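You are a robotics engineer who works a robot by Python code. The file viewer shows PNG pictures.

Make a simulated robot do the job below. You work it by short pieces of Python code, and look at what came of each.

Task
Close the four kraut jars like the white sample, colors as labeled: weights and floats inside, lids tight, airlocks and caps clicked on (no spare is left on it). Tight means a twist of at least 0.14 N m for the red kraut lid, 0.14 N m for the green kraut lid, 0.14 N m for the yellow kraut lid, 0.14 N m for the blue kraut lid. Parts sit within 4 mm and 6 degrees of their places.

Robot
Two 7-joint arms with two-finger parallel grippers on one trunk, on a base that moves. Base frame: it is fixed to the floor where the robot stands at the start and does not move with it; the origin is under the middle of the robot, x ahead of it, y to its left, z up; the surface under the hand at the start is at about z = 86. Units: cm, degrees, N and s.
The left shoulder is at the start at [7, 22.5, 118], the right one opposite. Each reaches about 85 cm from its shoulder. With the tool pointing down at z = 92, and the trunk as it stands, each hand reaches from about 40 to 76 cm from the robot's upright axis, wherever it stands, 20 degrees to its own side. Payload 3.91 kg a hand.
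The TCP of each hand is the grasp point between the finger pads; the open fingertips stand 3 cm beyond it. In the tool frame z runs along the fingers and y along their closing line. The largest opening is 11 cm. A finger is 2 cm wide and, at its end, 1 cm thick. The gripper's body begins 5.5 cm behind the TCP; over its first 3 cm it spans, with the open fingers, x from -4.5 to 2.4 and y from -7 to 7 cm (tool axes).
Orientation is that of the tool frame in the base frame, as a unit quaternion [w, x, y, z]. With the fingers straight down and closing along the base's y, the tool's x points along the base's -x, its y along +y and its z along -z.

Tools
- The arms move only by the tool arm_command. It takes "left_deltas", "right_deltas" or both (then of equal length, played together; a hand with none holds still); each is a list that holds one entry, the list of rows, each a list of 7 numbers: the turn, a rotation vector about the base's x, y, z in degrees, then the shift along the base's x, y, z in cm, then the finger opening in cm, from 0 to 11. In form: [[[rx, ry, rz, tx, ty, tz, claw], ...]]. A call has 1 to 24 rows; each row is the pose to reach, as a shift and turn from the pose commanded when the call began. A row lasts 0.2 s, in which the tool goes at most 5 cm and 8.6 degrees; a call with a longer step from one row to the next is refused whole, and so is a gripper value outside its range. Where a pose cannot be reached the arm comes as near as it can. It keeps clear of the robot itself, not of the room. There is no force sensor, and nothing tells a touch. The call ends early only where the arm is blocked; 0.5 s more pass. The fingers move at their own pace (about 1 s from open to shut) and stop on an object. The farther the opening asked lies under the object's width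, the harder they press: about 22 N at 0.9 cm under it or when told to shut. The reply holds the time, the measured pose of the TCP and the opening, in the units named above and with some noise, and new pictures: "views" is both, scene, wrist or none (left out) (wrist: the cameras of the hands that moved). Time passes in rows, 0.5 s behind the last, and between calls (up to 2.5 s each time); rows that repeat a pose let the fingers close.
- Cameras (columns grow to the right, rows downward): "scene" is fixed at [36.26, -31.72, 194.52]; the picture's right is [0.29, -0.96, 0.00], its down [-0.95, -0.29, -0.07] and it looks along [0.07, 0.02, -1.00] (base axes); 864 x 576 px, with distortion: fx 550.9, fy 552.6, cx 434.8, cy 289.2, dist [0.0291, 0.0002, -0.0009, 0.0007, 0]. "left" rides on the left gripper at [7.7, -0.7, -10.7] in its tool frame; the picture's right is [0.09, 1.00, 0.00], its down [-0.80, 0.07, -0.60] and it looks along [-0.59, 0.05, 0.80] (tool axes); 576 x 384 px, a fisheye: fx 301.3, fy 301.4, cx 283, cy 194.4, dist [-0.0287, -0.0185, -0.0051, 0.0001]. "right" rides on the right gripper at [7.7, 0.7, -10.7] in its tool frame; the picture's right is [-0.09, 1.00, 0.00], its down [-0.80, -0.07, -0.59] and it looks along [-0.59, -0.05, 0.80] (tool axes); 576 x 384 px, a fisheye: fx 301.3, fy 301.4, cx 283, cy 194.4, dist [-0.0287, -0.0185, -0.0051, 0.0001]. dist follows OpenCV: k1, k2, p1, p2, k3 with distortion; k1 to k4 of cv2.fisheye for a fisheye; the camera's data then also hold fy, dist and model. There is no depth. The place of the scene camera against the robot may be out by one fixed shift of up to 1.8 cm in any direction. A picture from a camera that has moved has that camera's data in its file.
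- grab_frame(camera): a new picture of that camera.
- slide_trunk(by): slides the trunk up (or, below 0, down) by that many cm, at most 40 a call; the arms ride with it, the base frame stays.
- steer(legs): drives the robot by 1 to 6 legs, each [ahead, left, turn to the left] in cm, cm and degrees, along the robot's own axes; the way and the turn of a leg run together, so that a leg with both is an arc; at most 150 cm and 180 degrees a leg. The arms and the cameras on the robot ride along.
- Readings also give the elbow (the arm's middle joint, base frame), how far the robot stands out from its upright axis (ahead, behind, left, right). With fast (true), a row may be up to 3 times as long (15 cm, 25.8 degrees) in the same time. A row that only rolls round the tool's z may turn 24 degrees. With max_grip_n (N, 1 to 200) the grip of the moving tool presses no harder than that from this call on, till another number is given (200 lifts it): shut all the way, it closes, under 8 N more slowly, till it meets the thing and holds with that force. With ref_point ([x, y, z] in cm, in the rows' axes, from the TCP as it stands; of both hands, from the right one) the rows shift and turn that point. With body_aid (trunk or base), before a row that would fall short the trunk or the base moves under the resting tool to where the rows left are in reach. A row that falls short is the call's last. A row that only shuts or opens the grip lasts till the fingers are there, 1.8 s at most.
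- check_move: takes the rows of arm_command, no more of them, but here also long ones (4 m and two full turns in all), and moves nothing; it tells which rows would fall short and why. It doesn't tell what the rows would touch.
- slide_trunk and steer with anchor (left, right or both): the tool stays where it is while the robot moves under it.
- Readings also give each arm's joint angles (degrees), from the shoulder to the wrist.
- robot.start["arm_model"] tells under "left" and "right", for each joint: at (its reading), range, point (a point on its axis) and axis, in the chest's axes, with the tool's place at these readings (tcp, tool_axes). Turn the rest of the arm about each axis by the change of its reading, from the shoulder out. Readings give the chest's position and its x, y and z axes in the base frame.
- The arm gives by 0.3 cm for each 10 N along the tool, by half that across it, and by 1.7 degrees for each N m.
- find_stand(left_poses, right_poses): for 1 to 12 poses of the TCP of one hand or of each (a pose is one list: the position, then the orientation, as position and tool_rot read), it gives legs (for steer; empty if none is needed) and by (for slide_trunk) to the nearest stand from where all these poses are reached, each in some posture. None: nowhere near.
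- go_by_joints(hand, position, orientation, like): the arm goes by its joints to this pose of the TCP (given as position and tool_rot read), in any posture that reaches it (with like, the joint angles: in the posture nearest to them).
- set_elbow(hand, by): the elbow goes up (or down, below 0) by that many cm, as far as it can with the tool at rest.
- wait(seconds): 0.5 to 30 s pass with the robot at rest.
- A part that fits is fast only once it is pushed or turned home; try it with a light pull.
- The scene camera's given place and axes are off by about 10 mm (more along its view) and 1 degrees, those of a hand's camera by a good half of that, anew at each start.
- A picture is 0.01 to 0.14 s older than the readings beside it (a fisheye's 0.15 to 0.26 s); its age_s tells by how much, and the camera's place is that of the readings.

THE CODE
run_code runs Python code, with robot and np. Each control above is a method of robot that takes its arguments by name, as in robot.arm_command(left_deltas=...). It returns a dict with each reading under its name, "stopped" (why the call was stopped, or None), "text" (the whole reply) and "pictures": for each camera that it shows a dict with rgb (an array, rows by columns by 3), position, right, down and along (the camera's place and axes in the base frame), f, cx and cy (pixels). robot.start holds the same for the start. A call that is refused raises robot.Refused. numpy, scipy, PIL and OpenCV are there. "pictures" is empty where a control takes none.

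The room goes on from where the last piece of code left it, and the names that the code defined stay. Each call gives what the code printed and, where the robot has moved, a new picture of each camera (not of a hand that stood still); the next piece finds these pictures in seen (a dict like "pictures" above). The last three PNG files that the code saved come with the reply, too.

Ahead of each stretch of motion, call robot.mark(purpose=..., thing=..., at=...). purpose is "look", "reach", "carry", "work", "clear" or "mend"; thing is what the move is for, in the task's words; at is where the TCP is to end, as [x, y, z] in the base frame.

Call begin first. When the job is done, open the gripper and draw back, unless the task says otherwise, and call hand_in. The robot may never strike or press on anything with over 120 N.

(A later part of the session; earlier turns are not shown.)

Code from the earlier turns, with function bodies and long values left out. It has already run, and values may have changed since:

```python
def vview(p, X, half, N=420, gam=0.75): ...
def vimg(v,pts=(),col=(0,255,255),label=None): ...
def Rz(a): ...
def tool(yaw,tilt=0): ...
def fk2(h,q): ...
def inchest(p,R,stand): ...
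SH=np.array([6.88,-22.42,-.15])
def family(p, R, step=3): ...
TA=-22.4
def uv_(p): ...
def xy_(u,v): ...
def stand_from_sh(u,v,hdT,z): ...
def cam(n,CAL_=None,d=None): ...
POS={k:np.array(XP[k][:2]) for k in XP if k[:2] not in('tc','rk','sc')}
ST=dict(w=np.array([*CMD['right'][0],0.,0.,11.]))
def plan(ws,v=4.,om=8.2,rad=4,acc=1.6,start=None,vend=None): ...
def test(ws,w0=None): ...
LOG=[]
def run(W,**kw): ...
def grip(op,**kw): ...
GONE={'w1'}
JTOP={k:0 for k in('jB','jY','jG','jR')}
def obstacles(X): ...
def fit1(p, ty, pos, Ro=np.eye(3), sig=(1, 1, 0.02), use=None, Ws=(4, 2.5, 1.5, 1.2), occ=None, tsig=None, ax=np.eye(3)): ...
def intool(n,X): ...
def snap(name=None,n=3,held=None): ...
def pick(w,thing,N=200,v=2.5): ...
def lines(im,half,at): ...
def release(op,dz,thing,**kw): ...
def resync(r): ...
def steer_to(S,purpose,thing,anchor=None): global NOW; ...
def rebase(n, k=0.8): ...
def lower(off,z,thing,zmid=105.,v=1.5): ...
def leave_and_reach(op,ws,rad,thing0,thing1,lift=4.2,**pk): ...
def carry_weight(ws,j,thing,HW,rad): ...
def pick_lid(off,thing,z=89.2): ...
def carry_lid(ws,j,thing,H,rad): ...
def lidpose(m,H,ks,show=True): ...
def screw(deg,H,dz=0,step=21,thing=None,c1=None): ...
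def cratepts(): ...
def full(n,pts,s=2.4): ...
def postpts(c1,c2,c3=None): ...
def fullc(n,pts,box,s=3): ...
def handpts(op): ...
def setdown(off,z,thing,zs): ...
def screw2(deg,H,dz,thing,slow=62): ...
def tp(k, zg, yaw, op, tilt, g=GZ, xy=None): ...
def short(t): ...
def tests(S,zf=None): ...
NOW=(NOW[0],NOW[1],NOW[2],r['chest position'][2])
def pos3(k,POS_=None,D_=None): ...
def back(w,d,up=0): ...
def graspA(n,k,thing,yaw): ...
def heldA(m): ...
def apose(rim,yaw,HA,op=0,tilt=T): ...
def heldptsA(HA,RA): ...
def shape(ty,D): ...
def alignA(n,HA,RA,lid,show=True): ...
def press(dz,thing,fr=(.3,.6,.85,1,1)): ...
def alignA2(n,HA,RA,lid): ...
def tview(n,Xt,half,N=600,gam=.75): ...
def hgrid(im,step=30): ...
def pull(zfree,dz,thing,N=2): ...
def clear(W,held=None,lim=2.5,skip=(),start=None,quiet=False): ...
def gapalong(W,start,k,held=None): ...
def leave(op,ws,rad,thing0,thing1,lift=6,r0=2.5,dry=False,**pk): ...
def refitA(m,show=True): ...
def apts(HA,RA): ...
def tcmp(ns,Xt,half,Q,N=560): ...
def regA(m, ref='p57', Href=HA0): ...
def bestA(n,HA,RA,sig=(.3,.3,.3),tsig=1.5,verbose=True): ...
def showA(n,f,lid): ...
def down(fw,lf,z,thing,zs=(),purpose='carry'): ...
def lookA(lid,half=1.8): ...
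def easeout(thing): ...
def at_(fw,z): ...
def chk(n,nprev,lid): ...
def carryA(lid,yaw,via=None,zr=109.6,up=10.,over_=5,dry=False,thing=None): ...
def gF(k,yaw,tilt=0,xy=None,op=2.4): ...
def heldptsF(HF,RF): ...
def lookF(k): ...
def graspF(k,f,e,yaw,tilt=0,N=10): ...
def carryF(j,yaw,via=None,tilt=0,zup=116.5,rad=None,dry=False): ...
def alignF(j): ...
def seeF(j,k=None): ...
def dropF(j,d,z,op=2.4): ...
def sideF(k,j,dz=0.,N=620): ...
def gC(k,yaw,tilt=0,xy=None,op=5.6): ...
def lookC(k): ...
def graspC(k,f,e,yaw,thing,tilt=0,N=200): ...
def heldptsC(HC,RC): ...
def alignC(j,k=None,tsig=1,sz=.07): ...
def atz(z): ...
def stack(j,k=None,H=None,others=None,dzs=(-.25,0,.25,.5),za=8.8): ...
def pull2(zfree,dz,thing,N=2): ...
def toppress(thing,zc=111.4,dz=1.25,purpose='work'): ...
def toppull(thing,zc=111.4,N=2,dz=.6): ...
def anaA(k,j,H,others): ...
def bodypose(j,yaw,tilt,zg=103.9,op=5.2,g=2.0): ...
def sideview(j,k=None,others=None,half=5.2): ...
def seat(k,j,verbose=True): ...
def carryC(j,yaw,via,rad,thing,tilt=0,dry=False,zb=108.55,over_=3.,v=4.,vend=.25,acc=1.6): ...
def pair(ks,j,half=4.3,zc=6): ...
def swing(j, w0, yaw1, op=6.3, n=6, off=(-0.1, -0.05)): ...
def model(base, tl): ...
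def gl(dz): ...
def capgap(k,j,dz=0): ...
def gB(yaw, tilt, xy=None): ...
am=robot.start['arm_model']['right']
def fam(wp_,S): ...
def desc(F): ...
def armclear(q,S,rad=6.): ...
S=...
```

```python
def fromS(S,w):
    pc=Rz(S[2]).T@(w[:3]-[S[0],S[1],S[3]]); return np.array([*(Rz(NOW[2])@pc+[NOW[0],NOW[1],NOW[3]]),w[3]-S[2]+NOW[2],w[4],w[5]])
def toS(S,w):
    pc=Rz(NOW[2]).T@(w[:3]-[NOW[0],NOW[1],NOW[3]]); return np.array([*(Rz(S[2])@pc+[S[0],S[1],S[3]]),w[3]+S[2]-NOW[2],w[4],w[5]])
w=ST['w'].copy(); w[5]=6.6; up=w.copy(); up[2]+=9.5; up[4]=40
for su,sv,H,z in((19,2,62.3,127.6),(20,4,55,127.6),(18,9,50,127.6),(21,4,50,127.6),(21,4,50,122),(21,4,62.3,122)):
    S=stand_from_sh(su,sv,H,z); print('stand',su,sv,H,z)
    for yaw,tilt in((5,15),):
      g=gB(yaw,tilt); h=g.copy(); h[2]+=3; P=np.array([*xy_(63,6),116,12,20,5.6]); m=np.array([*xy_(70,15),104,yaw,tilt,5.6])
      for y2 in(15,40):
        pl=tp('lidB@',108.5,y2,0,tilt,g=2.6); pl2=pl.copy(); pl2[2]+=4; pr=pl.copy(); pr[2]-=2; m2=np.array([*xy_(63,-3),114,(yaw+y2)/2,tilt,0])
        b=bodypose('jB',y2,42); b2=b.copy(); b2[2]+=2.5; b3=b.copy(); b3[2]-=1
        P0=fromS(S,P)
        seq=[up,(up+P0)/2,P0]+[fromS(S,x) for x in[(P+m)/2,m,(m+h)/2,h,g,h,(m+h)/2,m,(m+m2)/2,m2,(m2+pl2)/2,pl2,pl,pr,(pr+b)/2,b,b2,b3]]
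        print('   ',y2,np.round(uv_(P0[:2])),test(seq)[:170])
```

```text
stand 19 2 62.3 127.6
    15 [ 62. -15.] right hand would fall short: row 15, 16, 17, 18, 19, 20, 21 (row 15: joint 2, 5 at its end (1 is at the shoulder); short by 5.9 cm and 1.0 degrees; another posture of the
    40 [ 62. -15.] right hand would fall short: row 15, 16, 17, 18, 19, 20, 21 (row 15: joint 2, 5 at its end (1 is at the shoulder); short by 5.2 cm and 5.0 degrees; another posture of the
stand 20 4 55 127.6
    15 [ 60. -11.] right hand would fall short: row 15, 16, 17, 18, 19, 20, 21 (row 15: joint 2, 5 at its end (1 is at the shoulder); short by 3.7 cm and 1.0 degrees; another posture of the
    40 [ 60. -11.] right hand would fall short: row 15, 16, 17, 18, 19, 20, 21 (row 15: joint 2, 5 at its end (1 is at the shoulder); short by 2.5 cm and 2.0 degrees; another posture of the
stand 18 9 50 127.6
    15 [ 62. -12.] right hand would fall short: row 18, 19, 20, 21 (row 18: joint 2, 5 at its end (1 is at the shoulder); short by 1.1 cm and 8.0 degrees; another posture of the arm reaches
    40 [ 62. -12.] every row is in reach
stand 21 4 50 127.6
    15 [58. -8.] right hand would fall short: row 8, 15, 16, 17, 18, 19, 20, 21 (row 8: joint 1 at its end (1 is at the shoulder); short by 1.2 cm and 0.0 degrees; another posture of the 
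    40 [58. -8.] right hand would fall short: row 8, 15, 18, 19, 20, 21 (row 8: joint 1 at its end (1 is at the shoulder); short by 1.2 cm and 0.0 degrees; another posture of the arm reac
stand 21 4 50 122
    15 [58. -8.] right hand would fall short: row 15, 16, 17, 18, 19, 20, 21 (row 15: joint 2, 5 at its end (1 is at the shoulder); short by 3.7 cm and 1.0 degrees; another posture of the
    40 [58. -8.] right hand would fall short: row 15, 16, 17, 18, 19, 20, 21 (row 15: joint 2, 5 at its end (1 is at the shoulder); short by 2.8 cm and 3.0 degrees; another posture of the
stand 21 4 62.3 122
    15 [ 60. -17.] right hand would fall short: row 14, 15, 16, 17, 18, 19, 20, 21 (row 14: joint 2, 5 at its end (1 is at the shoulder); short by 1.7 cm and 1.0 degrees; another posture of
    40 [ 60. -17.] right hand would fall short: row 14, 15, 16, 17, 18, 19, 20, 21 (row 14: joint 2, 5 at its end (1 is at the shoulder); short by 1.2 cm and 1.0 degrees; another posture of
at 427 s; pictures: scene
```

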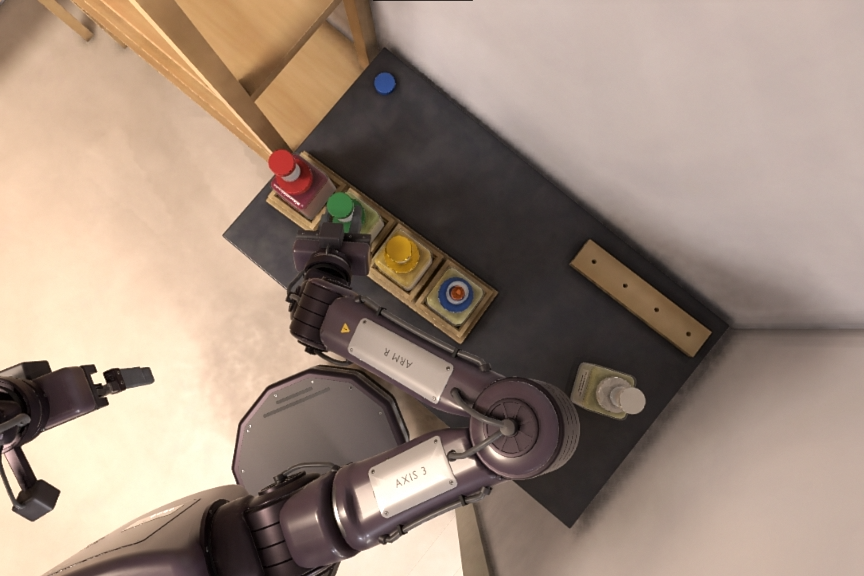

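```python
up=w.copy(); up[2]+=9.5; up[4]=35; up[3]=20
for su,sv,H in((18,9,40),(18,9,30),(17,12,35),(19,6,35),(19,6,25),(20,3,30)):
    S=stand_from_sh(su,sv,H,127.6); P=toS(S,up); print('stand',su,sv,H,'base',np.round(uv_(np.array(S[:2]))),'hand',np.round(uv_(P[:2])),round(P[3]))
    for yaw,tilt in((2,15),):
      g=gB(yaw,tilt); h=g.copy(); h[2]+=3; m=np.array([*xy_(72,17),104,yaw,tilt,5.6])
      for y2 in(-10,10,35):
        pl=tp('lidB@',108.5,y2,0,tilt,g=2.6); pl2=pl.copy(); pl2[2]+=4; pr=pl.copy(); pr[2]-=2; m2=np.array([*xy_(63,-3),114,(yaw+y2)/2,tilt,0])
        b=bodypose('jB',y2,42); b2=b.copy(); b2[2]+=2.5; b3=b.copy(); b3[2]-=1
        seq=[up]+[fromS(S,x) for x in[(P+m)/2,m,(m+h)/2,h,g,h,(m+h)/2,m,(m+m2)/2,m2,(m2+pl2)/2,pl2,pl,pr,(pr+b)/2,b,b2,b3]]
        print('   ',y2,test(seq)[:150])
```

```text
stand 18 9 40 base [-2. 22.] hand [57. 20.] -2
    -10 right hand would fall short: row 5, 6, 7, 17, 18, 19 (row 5: joint 1, 2 at its end (1 is at the shoulder); short by 0.5 cm and 0.0 degrees; another po
    10 right hand would fall short: row 5, 6, 7, 17, 18, 19 (row 5: joint 1, 2 at its end (1 is at the shoulder); short by 0.5 cm and 0.0 degrees; another po
    35 right hand would fall short: row 5, 6, 7 (row 5: joint 1, 2 at its end (1 is at the shoulder); short by 0.5 cm and 0.0 degrees; another posture of the
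stand 18 9 30 base [ 1. 25.] hand [58. 13.] -12
    -10 right hand would fall short: row 5, 6, 7, 18 (row 5: joint 1, 2 at its end (1 is at the shoulder); short by 2.7 cm and 0.0 degrees; another posture of
    10 right hand would fall short: row 5, 6, 7 (row 5: joint 1, 2 at its end (1 is at the shoulder); short by 2.7 cm and 0.0 degrees; another posture of the
    35 right hand would fall short: row 5, 6, 7 (row 5: joint 1, 2 at its end (1 is at the shoulder); short by 2.7 cm and 0.0 degrees; another posture of the
stand 17 12 35 base [-1. 26.] hand [57. 20.] -7
    -10 right hand would fall short: row 5, 6, 7 (row 5: joint 1, 2 at its end (1 is at the shoulder); short by 1.1 cm and 0.0 degrees; another posture of the
    10 right hand would fall short: row 5, 6, 7 (row 5: joint 1, 2 at its end (1 is at the shoulder); short by 1.1 cm and 0.0 degrees; another posture of the
    35 right hand would fall short: row 5, 6, 7 (row 5: joint 1, 2 at its end (1 is at the shoulder); short by 1.1 cm and 0.0 degrees; another posture of the
stand 19 6 35 base [ 1. 20.] hand [59. 14.] -7
    -10 right hand would fall short: row 5, 6, 7, 17, 18, 19 (row 5: joint 1, 2 at its end (1 is at the shoulder); short by 2.0 cm and 0.0 degrees; another po
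    10 right hand would fall short: row 5, 6, 7, 17, 18, 19 (row 5: joint 1, 2 at its end (1 is at the shoulder); short by 2.0 cm and 0.0 degrees; another po
    35 right hand would fall short: row 5, 6, 7 (row 5: joint 1, 2 at its end (1 is at the shoulder); short by 2.0 cm and 0.0 degrees; another posture of the
stand 19 6 25 base [ 3. 23.] hand [59.  7.] -17
    -10 right hand would fall short: row 5, 6, 7, 8 (row 5: joint 1, 2 at its end (1 is at the shoulder); short by 5.4 cm and 0.0 degrees; another posture of 
    10 right hand would fall short: row 5, 6, 7, 8 (row 5: joint 1, 2 at its end (1 is at the shoulder); short by 5.4 cm and 0.0 degrees; another posture of 
    35 right hand would fall short: row 5, 6, 7, 8 (row 5: joint 1, 2 at its end (1 is at the shoulder); short by 5.4 cm and 0.0 degrees; another posture of 
stand 20 3 30 base [ 3. 19.] hand [60.  7.] -12
    -10 right hand would fall short: row 5, 6, 7, 8, 17, 18, 19 (row 5: joint 1, 2 at its end (1 is at the shoulder); short by 4.6 cm and 0.0 degrees; another
    10 right hand would fall short: row 5, 6, 7, 8, 18 (row 5: joint 1, 2 at its end (1 is at the shoulder); short by 4.6 cm and 0.0 degrees; another posture
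    35 right hand would fall short: row 5, 6, 7, 8 (row 5: joint 1, 2 at its end (1 is at the shoulder); short by 4.6 cm and 0.0 degrees; another posture of
at 427 s; pictures: scene
```

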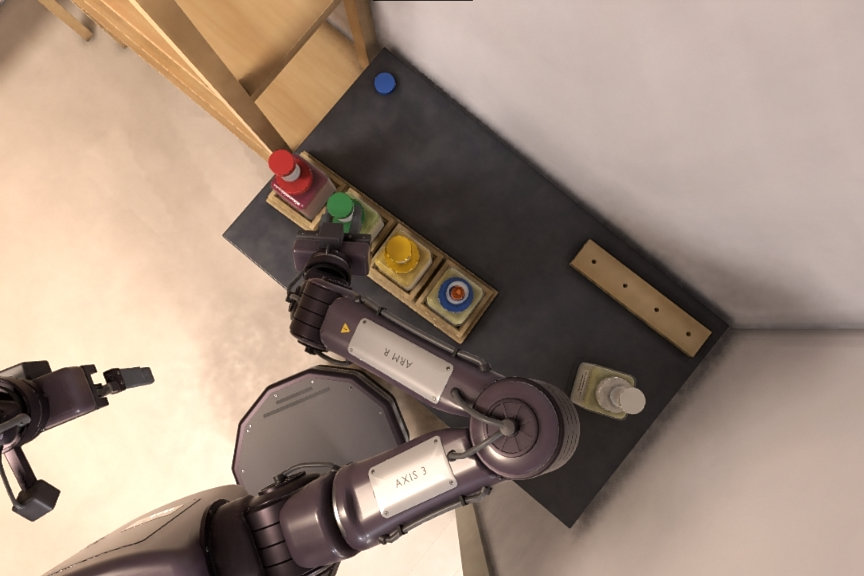

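```python
def seqB(S,yaw,tilt,y2,up):
    P=toS(S,up); g=gB(yaw,tilt); g[2]-=.5; h=g.copy(); h[2]+=3; m=np.array([*xy_(72,17),104,yaw,tilt,5.6])
    pl=tp('lidB@',108.5,y2,0,tilt,g=2.6); pl2=pl.copy(); pl2[2]+=4; pr=pl.copy(); pr[2]-=2; m2=np.array([*xy_(63,-3),114,(yaw+y2)/2,tilt,0])
    b=bodypose('jB',y2,42); b2=b.copy(); b2[2]+=2.8; b3=b.copy(); b3[2]-=1
    return [up]+[fromS(S,x) for x in[(P+m)/2,m,(m+h)/2,h,g,h,(m+h)/2,m,(m+m2)/2,m2,(m2+pl2)/2,pl2,pl,pr,(pr+b)/2,b,b2,b3]]
import re
def shortr(t):
    if t.startswith('every'): return 'ok'
    return re.search(r'row ([\d, ]+)\(',t).group(1).replace(' ','')+':'+re.search(r'short by ([\d.]+) cm and ([\d.]+)',t).group(1)
for su,sv in((18,9),(16.5,9),(17,13),(15.5,13)):
  for H in(44,50,56):
    o=[]
    for z in(127.6,124):
        S=stand_from_sh(su,sv,H,z)
        for y2 in(40,55): o.append(f'z{z} y{y2} '+shortr(test(seqB(S,2,17,y2,up))))
    print(su,sv,H,np.round(uv_(toS(S,up)[:2])),' | '.join(o))
```

```text
18 9 44 [56. 23.] z127.6 y40 6:2.9 | z127.6 y55 6:2.9 | z124 y40 ok | z124 y55 ok
18 9 50 [54. 27.] z127.6 y40 ok | z127.6 y55 ok | z124 y40 ok | z124 y55 ok
18 9 56 [52. 30.] z127.6 y40 13,14,16,17,18,19:1.7 | z127.6 y55 ok | z124 y40 13,14,15,16,17,18,19:3.2 | z124 y55 13:1.2
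16.5 9 44 [54. 23.] z127.6 y40 5,6,7:1.1 | z127.6 y55 5,6,7:1.1 | z124 y40 6:0.7 | z124 y55 6:0.7
16.5 9 50 [53. 27.] z127.6 y40 ok | z127.6 y55 ok | z124 y40 ok | z124 y55 ok
16.5 9 56 [51. 30.] z127.6 y40 17,18,19:1.9 | z127.6 y55 ok | z124 y40 13,16,17,18,19:0.6 | z124 y55 ok
17 13 44 [55. 27.] z127.6 y40 6:2.4 | z127.6 y55 6:2.4 | z124 y40 ok | z124 y55 ok
17 13 50 [53. 31.] z127.6 y40 ok | z127.6 y55 ok | z124 y40 ok | z124 y55 ok
17 13 56 [51. 34.] z127.6 y40 ok | z127.6 y55 ok | z124 y40 18:1.8 | z124 y55 ok
15.5 13 44 [53. 27.] z127.6 y40 5,6,7:0.9 | z127.6 y55 5,6,7:0.9 | z124 y40 ok | z124 y55 ok
15.5 13 50 [52. 31.] z127.6 y40 ok | z127.6 y55 ok | z124 y40 ok | z124 y55 ok
15.5 13 56 [50. 34.] z127.6 y40 ok | z127.6 y55 ok | z124 y40 ok | z124 y55 ok
at 427 s; pictures: scene
```

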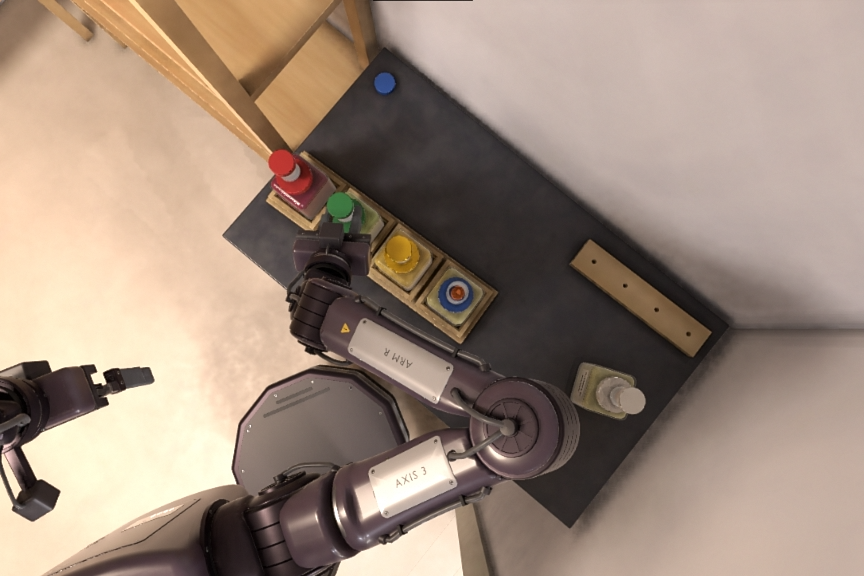

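```python
S=stand_from_sh(17.3,10,51,127.6)
for yaw,tilt in((2,17),(12,17)):
  for dz in(0,8,16):
    g=gB(yaw,tilt); g[2]+=dz; g[:2]+=xy_(-4,-4)*dz/16; print(yaw,tilt,dz)
    p,R=inchest(g[:3],tool(g[3],g[4]),S); F=family(p,R,step=4); F=F[(F[:,1]>90)&(F[:,4]<0)&(np.abs(F[:,6])<172)&(F[:,11]>-8)]; F=F[np.argsort(F[:,4])]
    for b in F[np.unique(np.linspace(0,len(F)-1,5).astype(int))] if len(F) else []:
        c,P=armclear(b[:7],S); print('    ',np.round(b[:7]).astype(int).tolist(),'elbow',np.round(uv_(P[3,:2])),round(P[3,2]),'j5',np.round(uv_(P[4,:2])),round(P[4,2]),c)
```

```text
2 17 0
2 17 8
     [-62, 107, 41, 72, -56, 7, 117] elbow [45. -0.] 131 j5 [66. 17.] 123 {'wallB': 6.9, 'shelf': 6.4}
     [-48, 115, 15, 75, -44, 15, 127] elbow [45.  2.] 135 j5 [65. 17.] 122 {'wallB': 6.9, 'shelf': 6.4}
     [-45, 123, 1, 77, -32, 20, 137] elbow [45.  4.] 138 j5 [65. 17.] 122 {'wallB': 6.9, 'shelf': 6.4}
     [-45, 130, -10, 78, -20, 24, 146] elbow [45.  7.] 140 j5 [64. 17.] 122 {'wallB': 6.9, 'shelf': 6.4}
     [-48, 139, -20, 79, -4, 25, 159] elbow [44. 11.] 141 j5 [64. 16.] 121 {'wallB': 6.9, 'shelf': 6.4}
2 17 16
     [-56, 98, 58, 77, -76, -2, 111] elbow [44. -4.] 130 j5 [65. 14.] 131 {}
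     [-23, 110, 7, 82, -60, 12, 121] elbow [43. -3.] 136 j5 [64. 15.] 130 {}
     [-22, 124, -12, 86, -40, 23, 134] elbow [42.  0.] 142 j5 [62. 16.] 130 {}
     [-25, 134, -21, 88, -24, 28, 145] elbow [41.  4.] 145 j5 [62. 15.] 129 {}
     [-31, 145, -31, 89, -4, 30, 158] elbow [40.  9.] 147 j5 [62. 14.] 129 {}
12 17 0
12 17 8
     [-64, 105, 44, 70, -56, 9, 105] elbow [45. -1.] 130 j5 [67. 16.] 123 {'wallB': 6.5}
     [-48, 113, 16, 73, -44, 17, 115] elbow [45.  1.] 134 j5 [66. 16.] 122 {'wallB': 6.5}
     [-44, 120, 2, 76, -32, 22, 125] elbow [45.  3.] 137 j5 [65. 16.] 122 {'wallB': 6.5}
     [-44, 127, -9, 77, -20, 26, 134] elbow [45.  6.] 139 j5 [65. 16.] 121 {'wallB': 6.5}
     [-47, 136, -19, 78, -4, 27, 146] elbow [44.  9.] 141 j5 [65. 15.] 121 {'wallB': 6.5}
12 17 16
     [-60, 97, 62, 76, -76, 0, 99] elbow [43. -5.] 129 j5 [66. 13.] 131 {}
     [-21, 108, 7, 80, -60, 15, 109] elbow [43. -4.] 136 j5 [64. 14.] 130 {}
     [-20, 122, -12, 85, -40, 25, 122] elbow [42. -0.] 141 j5 [63. 15.] 130 {}
     [-24, 132, -21, 87, -24, 30, 133] elbow [41.  3.] 144 j5 [62. 14.] 129 {}
     [-30, 142, -31, 88, -4, 32, 146] elbow [40.  8.] 147 j5 [62. 13.] 129 {}
at 427 s; pictures: none, as the robot has not moved
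```

```python
for z in(127.6,124,121):
    S=stand_from_sh(17.3,10,51,z); g=gB(4,17); print(z)
    p,R=inchest(g[:3],tool(g[3],g[4]),S); F=family(p,R,step=3); F=F[(F[:,4]<10)&(F[:,0]<60)&(np.abs(F[:,6])<172)&(F[:,11]>-16)]; F=F[np.argsort(F[:,4])]
    for b in F[np.unique(np.linspace(0,len(F)-1,9).astype(int))] if len(F) else []:
        c,P=armclear(b[:7],S); print('    ',np.round(b[:7]).astype(int).tolist(),'elbow',np.round(uv_(P[3,:2])),round(P[3,2]),'j5',np.round(uv_(P[4,:2])),round(P[4,2]),c)
for z in(121,119):
    S=stand_from_sh(17.3,10,51,z); print(z,[shortr(test(seqB(S,4,17,y2,up))) for y2 in(40,55,65)])
```

```text
127.6
     [45, 62, -38, 49, -66, -21, 85] elbow [45.  3.] 118 j5 [70. 16.] 114 {'wallB': 4.8, 'shelf': 4.5, 'jY': 5.9, 'jG': 2.3, 'jR': 6.3}
     [53, 65, -56, 51, -63, -13, 92] elbow [45.  3.] 120 j5 [70. 17.] 115 {'wallB': 4.8, 'shelf': 4.5, 'jG': 3.8}
124
     [37, 55, -8, 50, -75, -40, 77] elbow [44.  4.] 111 j5 [71. 14.] 113 {'wallB': 4.8, 'shelf': 4.5, 'jY': 3.0, 'jG': -2.5, 'jR': 4.2}
     [53, 66, -48, 53, -69, -17, 91] elbow [45.  2.] 117 j5 [70. 16.] 115 {'wallB': 4.8, 'shelf': 4.5, 'jY': 4.7, 'jG': 1.9, 'jR': 6.3}
     [-64, 122, 18, 65, -33, 20, 132] elbow [47.  6.] 129 j5 [67. 19.] 114 {'wallB': 4.8, 'shelf': 4.5}
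     [-62, 125, 11, 66, -27, 22, 137] elbow [47.  7.] 130 j5 [67. 19.] 114 {'wallB': 4.8, 'shelf': 4.5}
     [-61, 130, 1, 68, -18, 25, 145] elbow [46.  9.] 132 j5 [66. 19.] 113 {'wallB': 4.8, 'shelf': 4.5}
     [-61, 133, -4, 68, -12, 26, 150] elbow [46. 11.] 132 j5 [66. 19.] 113 {'wallB': 4.8, 'shelf': 4.5}
     [-61, 136, -9, 68, -6, 26, 156] elbow [46. 12.] 133 j5 [66. 18.] 113 {'wallB': 4.8, 'shelf': 4.5}
     [-62, 139, -14, 69, 0, 26, 161] elbow [46. 13.] 133 j5 [66. 18.] 113 {'wallB': 4.8, 'shelf': 4.5}
     [-63, 143, -20, 68, 9, 26, 169] elbow [46. 15.] 133 j5 [66. 18.] 113 {'wallB': 4.8, 'shelf': 4.5}
121
     [39, 54, 0, 51, -81, -48, 77] elbow [44.  5.] 108 j5 [71. 13.] 112 {'wallB': 4.8, 'shelf': 4.5, 'jY': 2.9, 'jG': -5.2, 'jR': 3.4}
     [51, 65, -38, 54, -75, -22, 90] elbow [45.  2.] 113 j5 [71. 16.] 114 {'wallB': 4.8, 'shelf': 4.5, 'jY': 2.6, 'jG': -0.5, 'jR': 5.5}
     [-63, 117, 29, 65, -45, 17, 123] elbow [46.  4.] 126 j5 [67. 19.] 114 {'wallB': 4.8, 'shelf': 4.5}
     [-57, 122, 15, 68, -36, 21, 131] elbow [46.  6.] 128 j5 [67. 19.] 114 {'wallB': 4.8, 'shelf': 4.5}
     [-55, 127, 5, 69, -27, 24, 139] elbow [46.  7.] 130 j5 [66. 19.] 114 {'wallB': 4.8, 'shelf': 4.5}
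     [-54, 131, -4, 70, -18, 27, 146] elbow [46.  9.] 131 j5 [66. 19.] 113 {'wallB': 4.8, 'shelf': 4.5, 'jR': 7.0}
     [-55, 136, -11, 71, -9, 28, 154] elbow [45. 11.] 132 j5 [66. 18.] 113 {'wallB': 4.8, 'shelf': 4.5, 'jR': 6.9}
     [-56, 140, -17, 71, 0, 28, 161] elbow [45. 13.] 132 j5 [66. 18.] 113 {'wallB': 4.8, 'shelf': 4.5, 'jR': 6.9}
     [-58, 144, -23, 71, 9, 28, 169] elbow [45. 15.] 132 j5 [66. 17.] 113 {'wallB': 4.8, 'shelf': 4.5, 'jR': 6.8}
121 ['ok', 'ok', 'ok']
119 ['13:0.6', 'ok', 'ok']
at 427 s; pictures: scene
```

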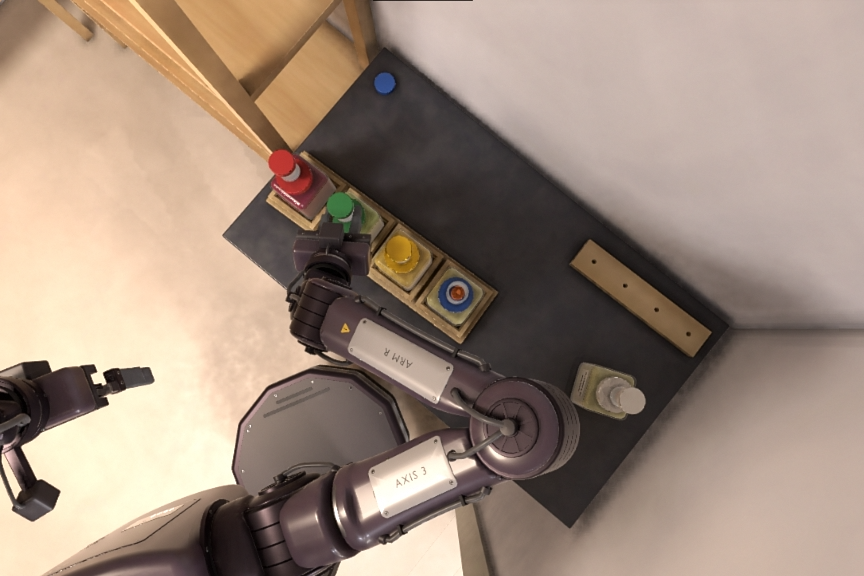

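```python
w=ST['w'].copy(); w[5]=6.6
a=w.copy(); a[2]+=9.8; a[4]=40; a[:2]+=(Rz(14)@[.3,0,0])[:2]
P=np.array([*xy_(65,10.5),116.5,12,16,5.6])
W=plan([a,P],rad=[3],start=w,vend=.7); c=clear(W,start=w,lim=3.5); t_=test(list(W),w); print(t_)
if t_.startswith('every') and all(v[0]>1 for v in c.values()):
    robot.mark(purpose='clear',thing='green airlock',at=[round(float(x),1) for x in w[:3]]); grip(6.6,max_grip_n=200)
    k=snap(); seat(k,'jG'); capgap(k,'jG')
    robot.mark(purpose='reach',thing='blue cap',at=[round(float(x),1) for x in P[:3]]); run(W)
```

```text
rows 10 clearances {'finger-jY': (2.7, 0.7), 'finger-jG': (1.2, 2.7), 'body-jY': (2.0, 0.3)}
every row is in reach
t=428.4 rows 1 tcp [47.98, -13.19, 105.67] d [ 0.05  0.13 -0.18] op 6.57 q [-3.6, 111.5, -13.6, 137.6, -43.6, -44.9, 154.6] elb uv [ 44. -30.] 137.95 chest z 127.58 [20.0, -340.0] {}
p184 errs cam,tcp,rotcam,rottcp [ 0.1   0.11 -0.07  0.05  0.13 -0.18 -0.37  0.34 -0.14 -0.24  0.39 -0.12]
p184 jG el 19 dist 16.6 dark 0.719 h 0.727
p184 jG cap edge 7.895 ring 3.803 gap 4.093 dist 15.7 camz 7.4
t=431.0 rows 10 tcp [64.16, -15.01, 116.16] d [ 0.06  0.05 -0.34] op 5.66 q [-30.2, 135.1, 13.2, 79.5, -58.0, 30.2, 140.3] elb uv [ 42. -18.] 144.9 chest z 127.84 [40.0, -320.0] {}
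at 431 s; pictures: scene, right
```

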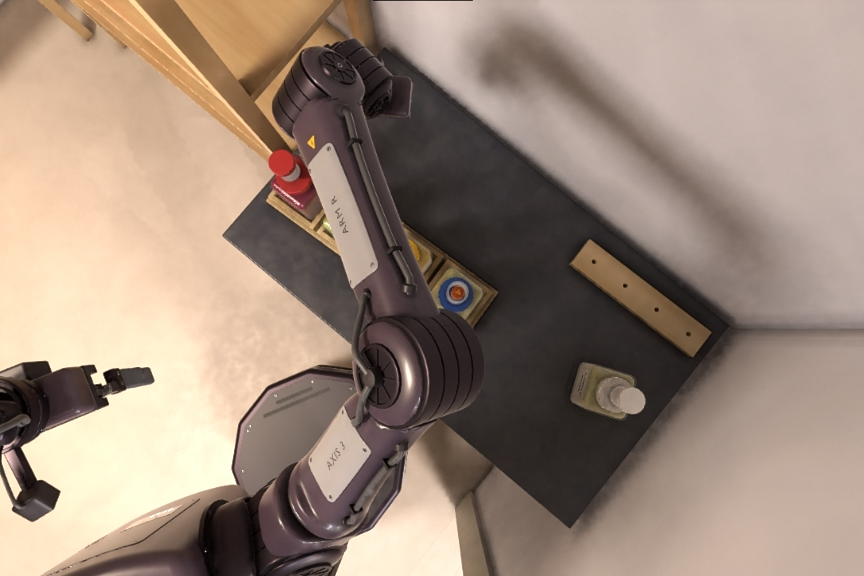

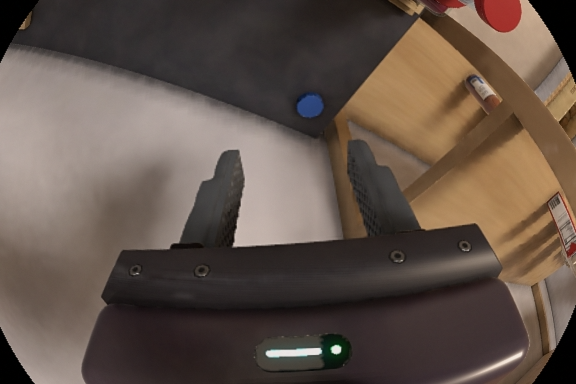

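```python
S=stand_from_sh(17.3,10,51,127.6); print(S)
r=steer_to(S,'reach','blue cap',anchor='right')
print(uv_(np.array(NOW[:2])+(Rz(NOW[2])@SH)[:2]),NOW[2]-TA)
```

```text
(np.float64(3.0325558190228463), np.float64(19.043921151727343), 28.6, 127.6)
clock: 438.0
left_position: [31.7, 27.9, 129.04]
left_tool_rot: [-0.001, -0.245, 0.969, 0.001]
left_opening: 11.02
left_joint angles: [167.2, 5.7, -112.4, 106.7, -41.3, 68.6, -152.3]
left_elbow: [3.47, 46.23, 156.74]
right_position: [63.68, -15.03, 116.37]
right_tool_rot: [0.134, -0.102, 0.986, 0.016]
right_opening: 5.66
right_joint angles: [21.5, 122.9, -27.6, 97.5, -66.3, 25.5, 109.9]
right_elbow: [27.75, -22.05, 142.69]
trunk travel left (down, up): [-77.1, 16.9]
robot x, y, heading: [2.23, 18.72, 28.5]
stands out: [40.9, 26.5, 30.3, 64.8]
chest position: [2.42, 18.78, 127.81]
chest axes: [[0.8792, 0.4765, -0.0012], [-0.4765, 0.8792, 0.0012], [0.0016, -0.0005, 1.0]]
[ 63.68 -15.03 116.37  11.85  16.     5.6 ] (2.42, 18.78, 28.5, 127.81)
[16.82  9.48] 50.9
at 438 s; pictures: scene, right, left
```

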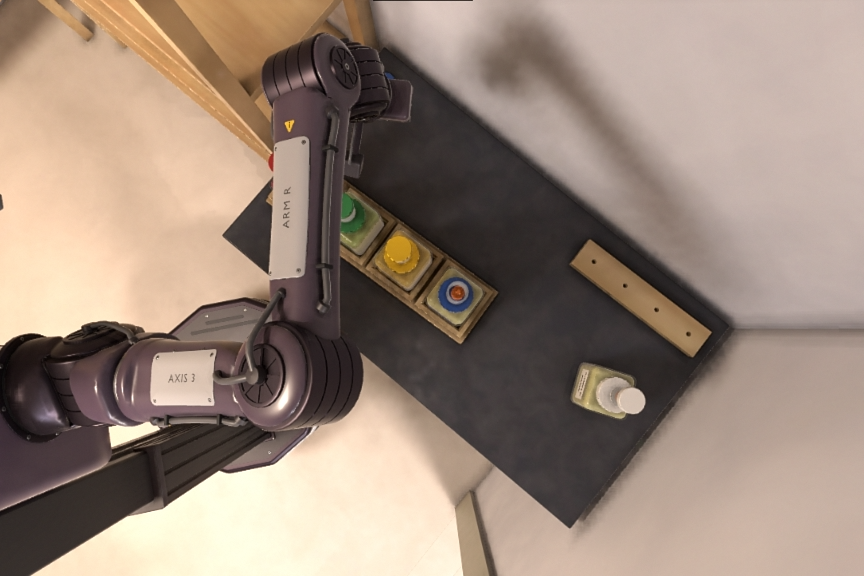

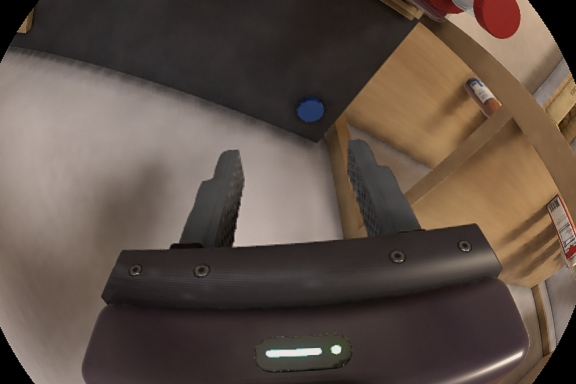

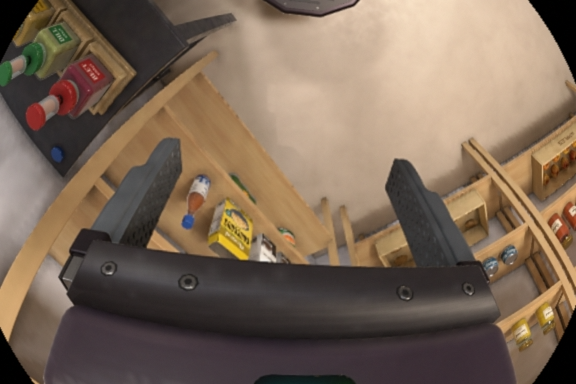

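```python
k=snap(); p=cam(k); f=fit1(p,'cap',pos3('capB'),sig=(.8,.8,.03),Ws=(6,4,2,1.2)); print(f['pos'],POS['capB'],f['n'],f['med'])
f2=fit1(p,'cap',pos3('lidR@')+[0,0,7.88],sig=(.8,.8,.03),Ws=(6,4,2,1.2)); print(f2['pos'],POS['lidR@'],f2['n'],f2['med'])
w=ST['w'].copy(); lo=w.copy(); lo[2]-=6.8; c=clear([lo],lim=6)
if all(v[0]>3 for v in c.values()):
    robot.mark(purpose='reach',thing='blue cap',at=[round(float(x),1) for x in lo[:3]])
    r=robot.slide_trunk(by=-6.8); print(r['text']); resync(r); NOW=(r['chest position'][0],r['chest position'][1],NOW[2],r['chest position'][2]); print(ST['w'],NOW)
```

```text
p185 errs cam,tcp,rotcam,rottcp [-0.05 -0.15  0.04  0.    0.    0.   -0.04  0.61 -0.02  0.13  0.54  0.  ]
[79.46 -8.81 86.05] [79.3  -8.91] 50 0.14612924368596128
[ 53.61  -1.82 107.28] [53.56 -1.97] 57 0.0772331655184886
rows 1 clearances {}
clock: 439.4
left_position: [31.69, 27.96, 122.46]
left_tool_rot: [-0.001, -0.245, 0.969, 0.001]
left_opening: 11.02
left_joint angles: [167.2, 5.7, -112.4, 106.6, -41.6, 68.7, -152.5]
left_elbow: [3.54, 46.63, 149.67]
right_position: [63.61, -15.11, 109.63]
right_tool_rot: [0.134, -0.102, 0.986, 0.016]
right_opening: 5.66
right_joint angles: [21.5, 123.0, -27.5, 97.5, -66.4, 25.6, 109.9]
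right_elbow: [27.72, -22.19, 135.84]
trunk travel left (down, up): [-70.3, 23.7]
robot x, y, heading: [2.22, 18.7, 28.5]
stands out: [40.8, 26.5, 30.3, 64.8]
chest position: [2.38, 18.69, 120.87]
chest axes: [[0.8792, 0.4765, -0.001], [-0.4765, 0.8792, 0.0011], [0.0014, -0.0005, 1.0]]
[ 63.61 -15.11 109.63  11.85  16.     5.6 ] (2.38, 18.69, 28.5, 120.87)
at 439 s; pictures: scene, right, left
```

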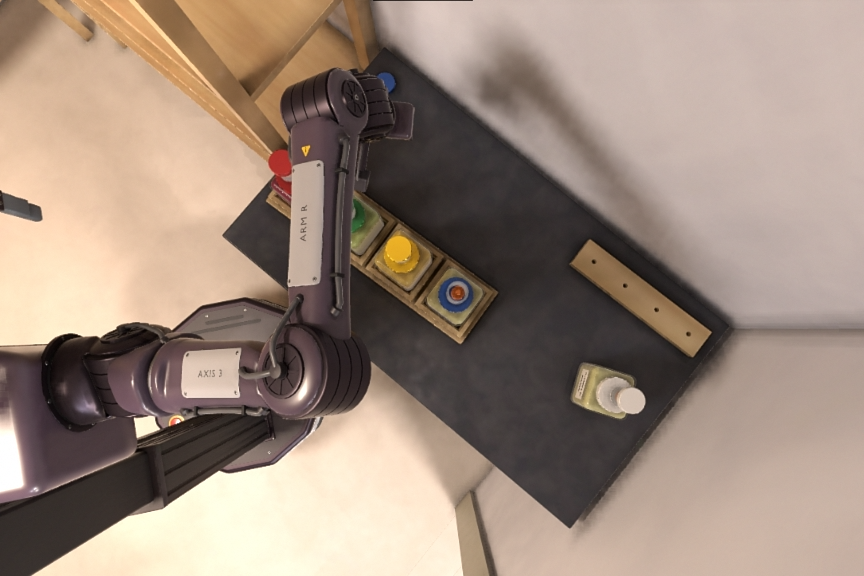

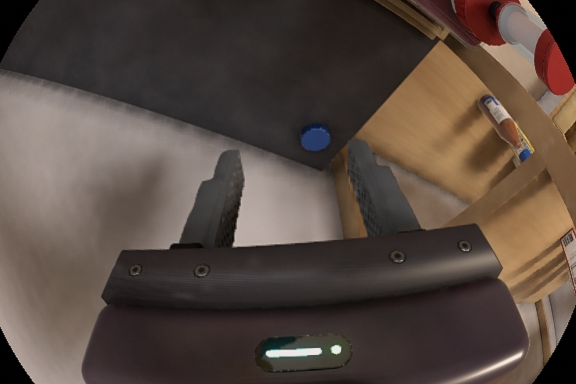

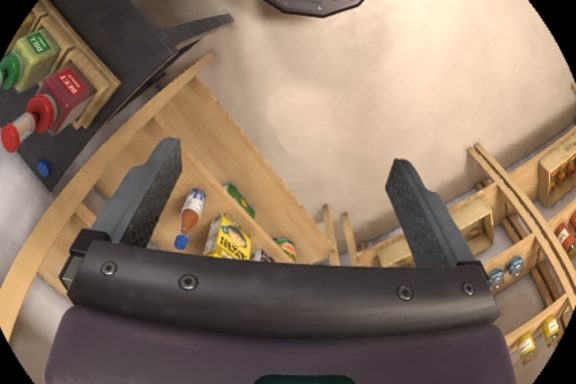

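```python
for dz in(12,9,6,3):
    g=gB(5,15); g[2]+=dz; print(dz,np.round(g,1))
    p,R=inchest(g[:3],tool(g[3],g[4]),NOW); F=family(p,R,step=3); F=F[(F[:,4]<10)&(F[:,0]<60)&(np.abs(F[:,6])<172)&(F[:,11]>-16)]; F=F[np.argsort(F[:,4])]
    for b in F[np.unique(np.r_[0,1,2,3,np.linspace(4,len(F)-1,4).astype(int)])]:
        c,P=armclear(b[:7],NOW); print('    ',np.round(b[:7]).astype(int).tolist(),'elbow',np.round(uv_(P[3,:2])),round(P[3,2]),c)
```

```text
12 [ 78.6  -9.  101.4   5.   15.    5.6]
     [-63, 116, 57, 55, -75, 10, 105] elbow [46.  3.] 126 {'wallB': 4.3, 'shelf': 4.3}
     [-58, 117, 49, 57, -72, 14, 107] elbow [45.  3.] 127 {'wallB': 4.3, 'shelf': 4.3}
     [57, 26, 51, 57, -72, -114, 38] elbow [43. 18.] 108 {'wallB': 4.3, 'shelf': 4.3, 'jG': 1.5, 'jR': -4.6}
     [-55, 118, 41, 58, -69, 18, 109] elbow [45.  4.] 128 {'wallB': 4.3, 'shelf': 4.3}
     [56, 26, 51, 58, -69, -113, 35] elbow [42. 18.] 107 {'wallB': 4.3, 'shelf': 4.3, 'jG': 1.4, 'jR': -4.7}
     [52, 25, 47, 64, -54, -110, 23] elbow [42. 17.] 106 {'wallB': 4.3, 'shelf': 4.3, 'jG': 1.1, 'jR': -5.5}
     [-39, 136, -7, 70, -30, 39, 140] elbow [43.  8.] 136 {'wallB': 4.3, 'shelf': 4.3}
     [-42, 147, -25, 72, 0, 42, 162] elbow [41. 12.] 138 {'wallB': 4.3, 'shelf': 4.3}
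9 [78.6 -9.  98.4  5.  15.   5.6]
     [56, 29, 51, 50, -84, -111, 50] elbow [43. 16.] 108 {'wallB': 4.3, 'shelf': 4.3, 'jG': 0.2, 'jR': -4.4}
     [55, 29, 51, 52, -81, -110, 47] elbow [43. 16.] 107 {'wallB': 4.3, 'shelf': 4.3, 'jG': 0.2, 'jR': -4.7}
     [54, 28, 50, 53, -78, -109, 44] elbow [43. 16.] 107 {'wallB': 4.3, 'shelf': 4.3, 'jG': 0.2, 'jR': -4.9}
     [53, 28, 50, 55, -75, -109, 42] elbow [42. 16.] 106 {'wallB': 4.3, 'shelf': 4.3, 'jG': 0.1, 'jR': -5.0}
     [53, 28, 49, 56, -72, -108, 39] elbow [42. 16.] 106 {'wallB': 4.3, 'shelf': 4.3, 'jG': 0.1, 'jR': -5.0}
     [-49, 123, 21, 63, -54, 26, 120] elbow [45.  4.] 130 {'wallB': 4.3, 'shelf': 4.0}
     [-43, 135, -6, 70, -27, 37, 142] elbow [43.  8.] 135 {'wallB': 4.3, 'shelf': 4.3}
     [-46, 146, -25, 72, 3, 39, 164] elbow [42. 13.] 136 {'wallB': 4.3, 'shelf': 4.3}
6 [78.6 -9.  95.4  5.  15.   5.6]
     [51, 33, 44, 48, -84, -100, 54] elbow [43. 14.] 106 {'wallB': 4.3, 'shelf': 4.3, 'jG': -1.8, 'jR': -2.9}
     [50, 32, 45, 50, -81, -100, 50] elbow [43. 14.] 106 {'wallB': 4.3, 'shelf': 4.3, 'jG': -1.5, 'jR': -3.2}
     [49, 31, 46, 52, -78, -101, 47] elbow [42. 14.] 106 {'wallB': 4.3, 'shelf': 4.3, 'jG': -1.3, 'jR': -3.4}
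     [49, 30, 46, 53, -75, -101, 44] elbow [42. 15.] 105 {'wallB': 4.3, 'shelf': 4.3, 'jG': -1.2, 'jR': -3.5}
     [-65, 116, 47, 59, -63, 15, 111] elbow [46.  3.] 126 {'wallB': 4.3, 'shelf': 4.3}
     [-50, 126, 11, 66, -42, 29, 129] elbow [45.  6.] 131 {'wallB': 4.3, 'shelf': 4.3}
     [-47, 137, -10, 70, -18, 36, 148] elbow [44. 10.] 134 {'wallB': 4.3, 'shelf': 4.3}
     [-51, 146, -25, 71, 6, 37, 166] elbow [43. 14.] 135 {'wallB': 4.3, 'shelf': 4.3}
3 [78.6 -9.  92.4  5.  15.   5.6]
     [54, 58, -23, 45, -84, -37, 83] elbow [45.  5.] 113 {'wallB': 4.3, 'shelf': 4.3, 'jY': 3.8, 'jG': -0.9, 'jR': 4.9}
     [46, 39, 30, 45, -84, -83, 60] elbow [43. 10.] 106 {'wallB': 4.3, 'shelf': 4.3, 'jG': -4.3, 'jR': -0.4}
     [45, 37, 35, 48, -81, -87, 55] elbow [43. 11.] 106 {'wallB': 4.3, 'shelf': 4.3, 'jG': -3.6, 'jR': -1.1}
     [-64, 118, 37, 60, -54, 19, 117] elbow [46.  4.] 126 {'wallB': 4.3, 'shelf': 4.3}
     [-62, 119, 31, 61, -51, 21, 119] elbow [46.  5.] 127 {'wallB': 4.3, 'shelf': 4.3}
     [-53, 128, 7, 66, -33, 30, 135] elbow [45.  7.] 130 {'wallB': 4.3, 'shelf': 4.3}
     [-52, 137, -11, 69, -12, 34, 152] elbow [44. 11.] 133 {'wallB': 4.3, 'shelf': 4.3}
     [-56, 146, -25, 69, 9, 34, 169] elbow [44. 15.] 133 {'wallB': 4.3, 'shelf': 4.3}
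at 439 s; pictures: none, as the robot has not moved
```

```python
YB,TB=5,15
g=gB(YB,TB,xy=POS['capB']+[.08,.05]); h=g.copy(); h[:3]-=tool(YB,TB)@[0,0,5.]
m=h.copy(); m[:3]-=tool(YB,TB)@[0,0,6.]; m[:2]+=xy_(-.5,-1.5)
W=plan([m,h],rad=[4],vend=.5); c=clear(W,lim=4.5); t_=test(list(W)+[g]); print(t_,np.round(g,2))
if t_.startswith('every') and all(v[0]>2 for v in c.values()):
    robot.mark(purpose='reach',thing='blue cap',at=[round(float(x),1) for x in h[:3]]); r=run(W)
    n,f,e=lookC('capB'); print(armclear(r['right_joint angles'],NOW)[0])
```

```text
rows 10 clearances {'body-shelf': (3.8, 10.0), 'finger-capB': (4.2, 10.0)}
every row is in reach [78.71 -8.92 89.43  5.   15.    5.6 ]
t=441.8 rows 10 tcp [77.39, -9.06, 94.06] d [-0.03 -0.03 -0.2 ] op 5.66 q [-49.7, 122.4, 13.9, 68.6, -44.3, 24.8, 126.9] elb uv [45.  4.] 129.71 chest z 120.98 [60.0, -340.0] {}
p186 errs cam,tcp,rotcam,rottcp [ 0.08 -0.07  0.03 -0.03 -0.03 -0.2  -0.15  0.3  -0.11 -0.09  0.28 -0.04]
fit [79.41 -8.86 86.06] [79.3  -8.91] 113 0.17 err [ 0.02 -0.04 -0.07] in tool [0.15 0.05 8.36]
{'wallB': 5.4, 'shelf': 4.9}
at 442 s; pictures: scene, right, a.png
```

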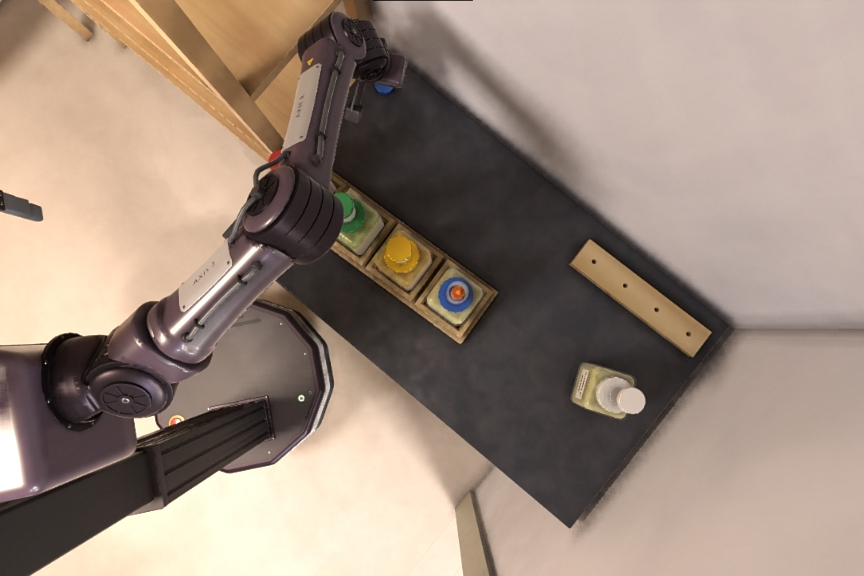

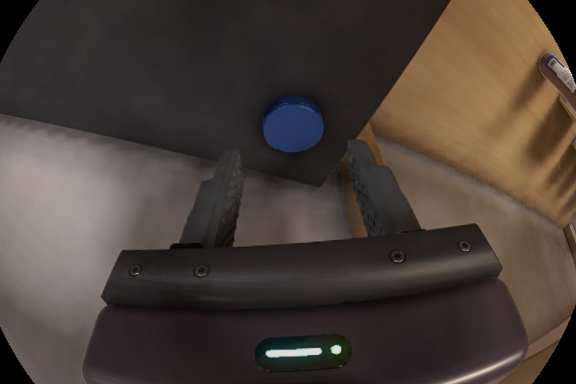

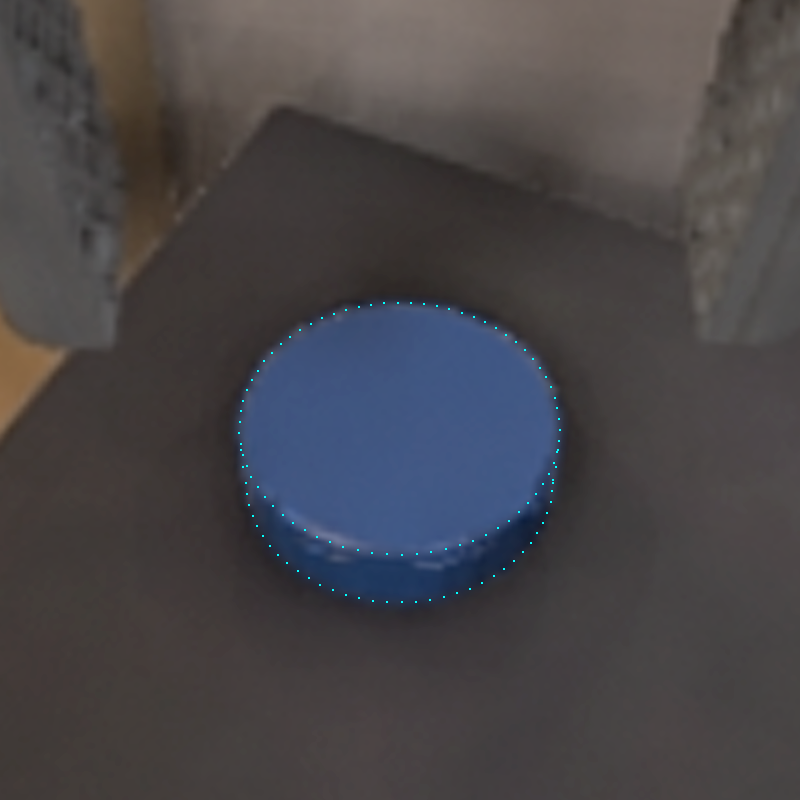

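```python
g=gB(YB,TB,xy=f['pos'][:2]); g[:2]+=(Rz(YB)@[.25,0,0])[:2]-e[:2]*.6; g[2]-=.04
r=pick(g,'blue cap',200); GONE.add('capB')
m=snap(); p=cam(m); t,R=p['tool']; ff=fit1(p,'cap',f['pos'],sig=(.3,.3,.07),Ws=(3,2,1.2),tsig=1)
HC=intool(m,ff['pos']); RC=R.T@ff['R']; print('bottom in tool',HC,'tilt',ff['x'][3:],ff['sd'],ff['n'],round(ff['med'],2),'pos',ff['pos']); print(armclear(r['right_joint angles'],NOW)[0])
vimg(vview(p,ff['pos']+[0,0,.8],3.6,800),[ff['X']]).save('a.png')
w=ST['w'].copy(); a=w.copy(); a[:3]-=tool(YB,TB)@[0,0,8.]
mid=np.array([*xy_(66,-2),116,25,TB,0])
for y2 in(45,55):
    carryC('jB',y2,[a,mid],[5,9,2.2],'blue cap',tilt=TB,dry=True,over_=3.6)
    b=bodypose('jB',y2,42); b2=b.copy(); b2[2]+=2.8; b3=b.copy(); b3[2]-=1; pl=tp('lidB@',108.5,y2,0,TB,g=2.6); pl2=pl.copy(); pl2[2]+=4; pr=pl.copy(); pr[2]-=2
    print(test([a,(a+mid)/2,mid,(mid+pl2)/2,pl2,pl,pr,(pr+b)/2,b,b2,b3]))
```

```text
t=444.0 rows 6 tcp [79.0, -8.84, 89.06] d [ 0.02  0.04 -0.33] op 3.96 q [-63.3, 125.0, 18.3, 61.2, -37.0, 26.7, 130.0] elb uv [46.  7.] 126.81 chest z 120.98 [40.0, -340.0] {}
p187 errs cam,tcp,rotcam,rottcp [ 0.01 -0.09 -0.12  0.02  0.04 -0.33  0.    0.56 -0.24  0.03  0.62 -0.14]
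bottom in tool [0.45 0.   3.11] tilt [ 0.25 -0.27] [0.04 0.01 0.04 0.42 0.34] 102 0.13 pos [79.34 -8.86 86.09]
{'wallB': 4.0, 'shelf': 4.2, 'jR': 6.9}
rows 21 clearances {'finger-table': (0.2, 0.0), 'body-wallB': (3.2, 0.0), 'body-shelf': (3.0, 0.0), 'held-table': (0.2, 0.0), 'finger-jB': (0.5, 21.0), 'held-jB': (0.5, 21.0)}
every row is in reach 21
[37.1, 36.9, 36.3, 34.9, 32.4, 29.3, 26.4, 23.7, 21.6, 19.9, 17.9, 14.5, 11.1, 8.1, 5.7, 4.3, 4.1, 3.7, 2.4, 1.4, 0.7, 0.5]
every row is in reach
rows 21 clearances {'finger-table': (0.2, 0.0), 'body-wallB': (3.2, 0.0), 'body-shelf': (3.0, 0.0), 'held-table': (0.2, 0.0), 'finger-jB': (0.5, 21.0), 'held-jB': (0.4, 21.0)}
every row is in reach 21
[37.1, 36.9, 36.3, 34.9, 32.4, 29.3, 26.4, 23.8, 21.6, 19.9, 17.9, 14.5, 11.1, 8.1, 5.7, 4.3, 4.1, 3.7, 2.4, 1.4, 0.7, 0.4]
every row is in reach
at 444 s; pictures: scene, right, a.png
```

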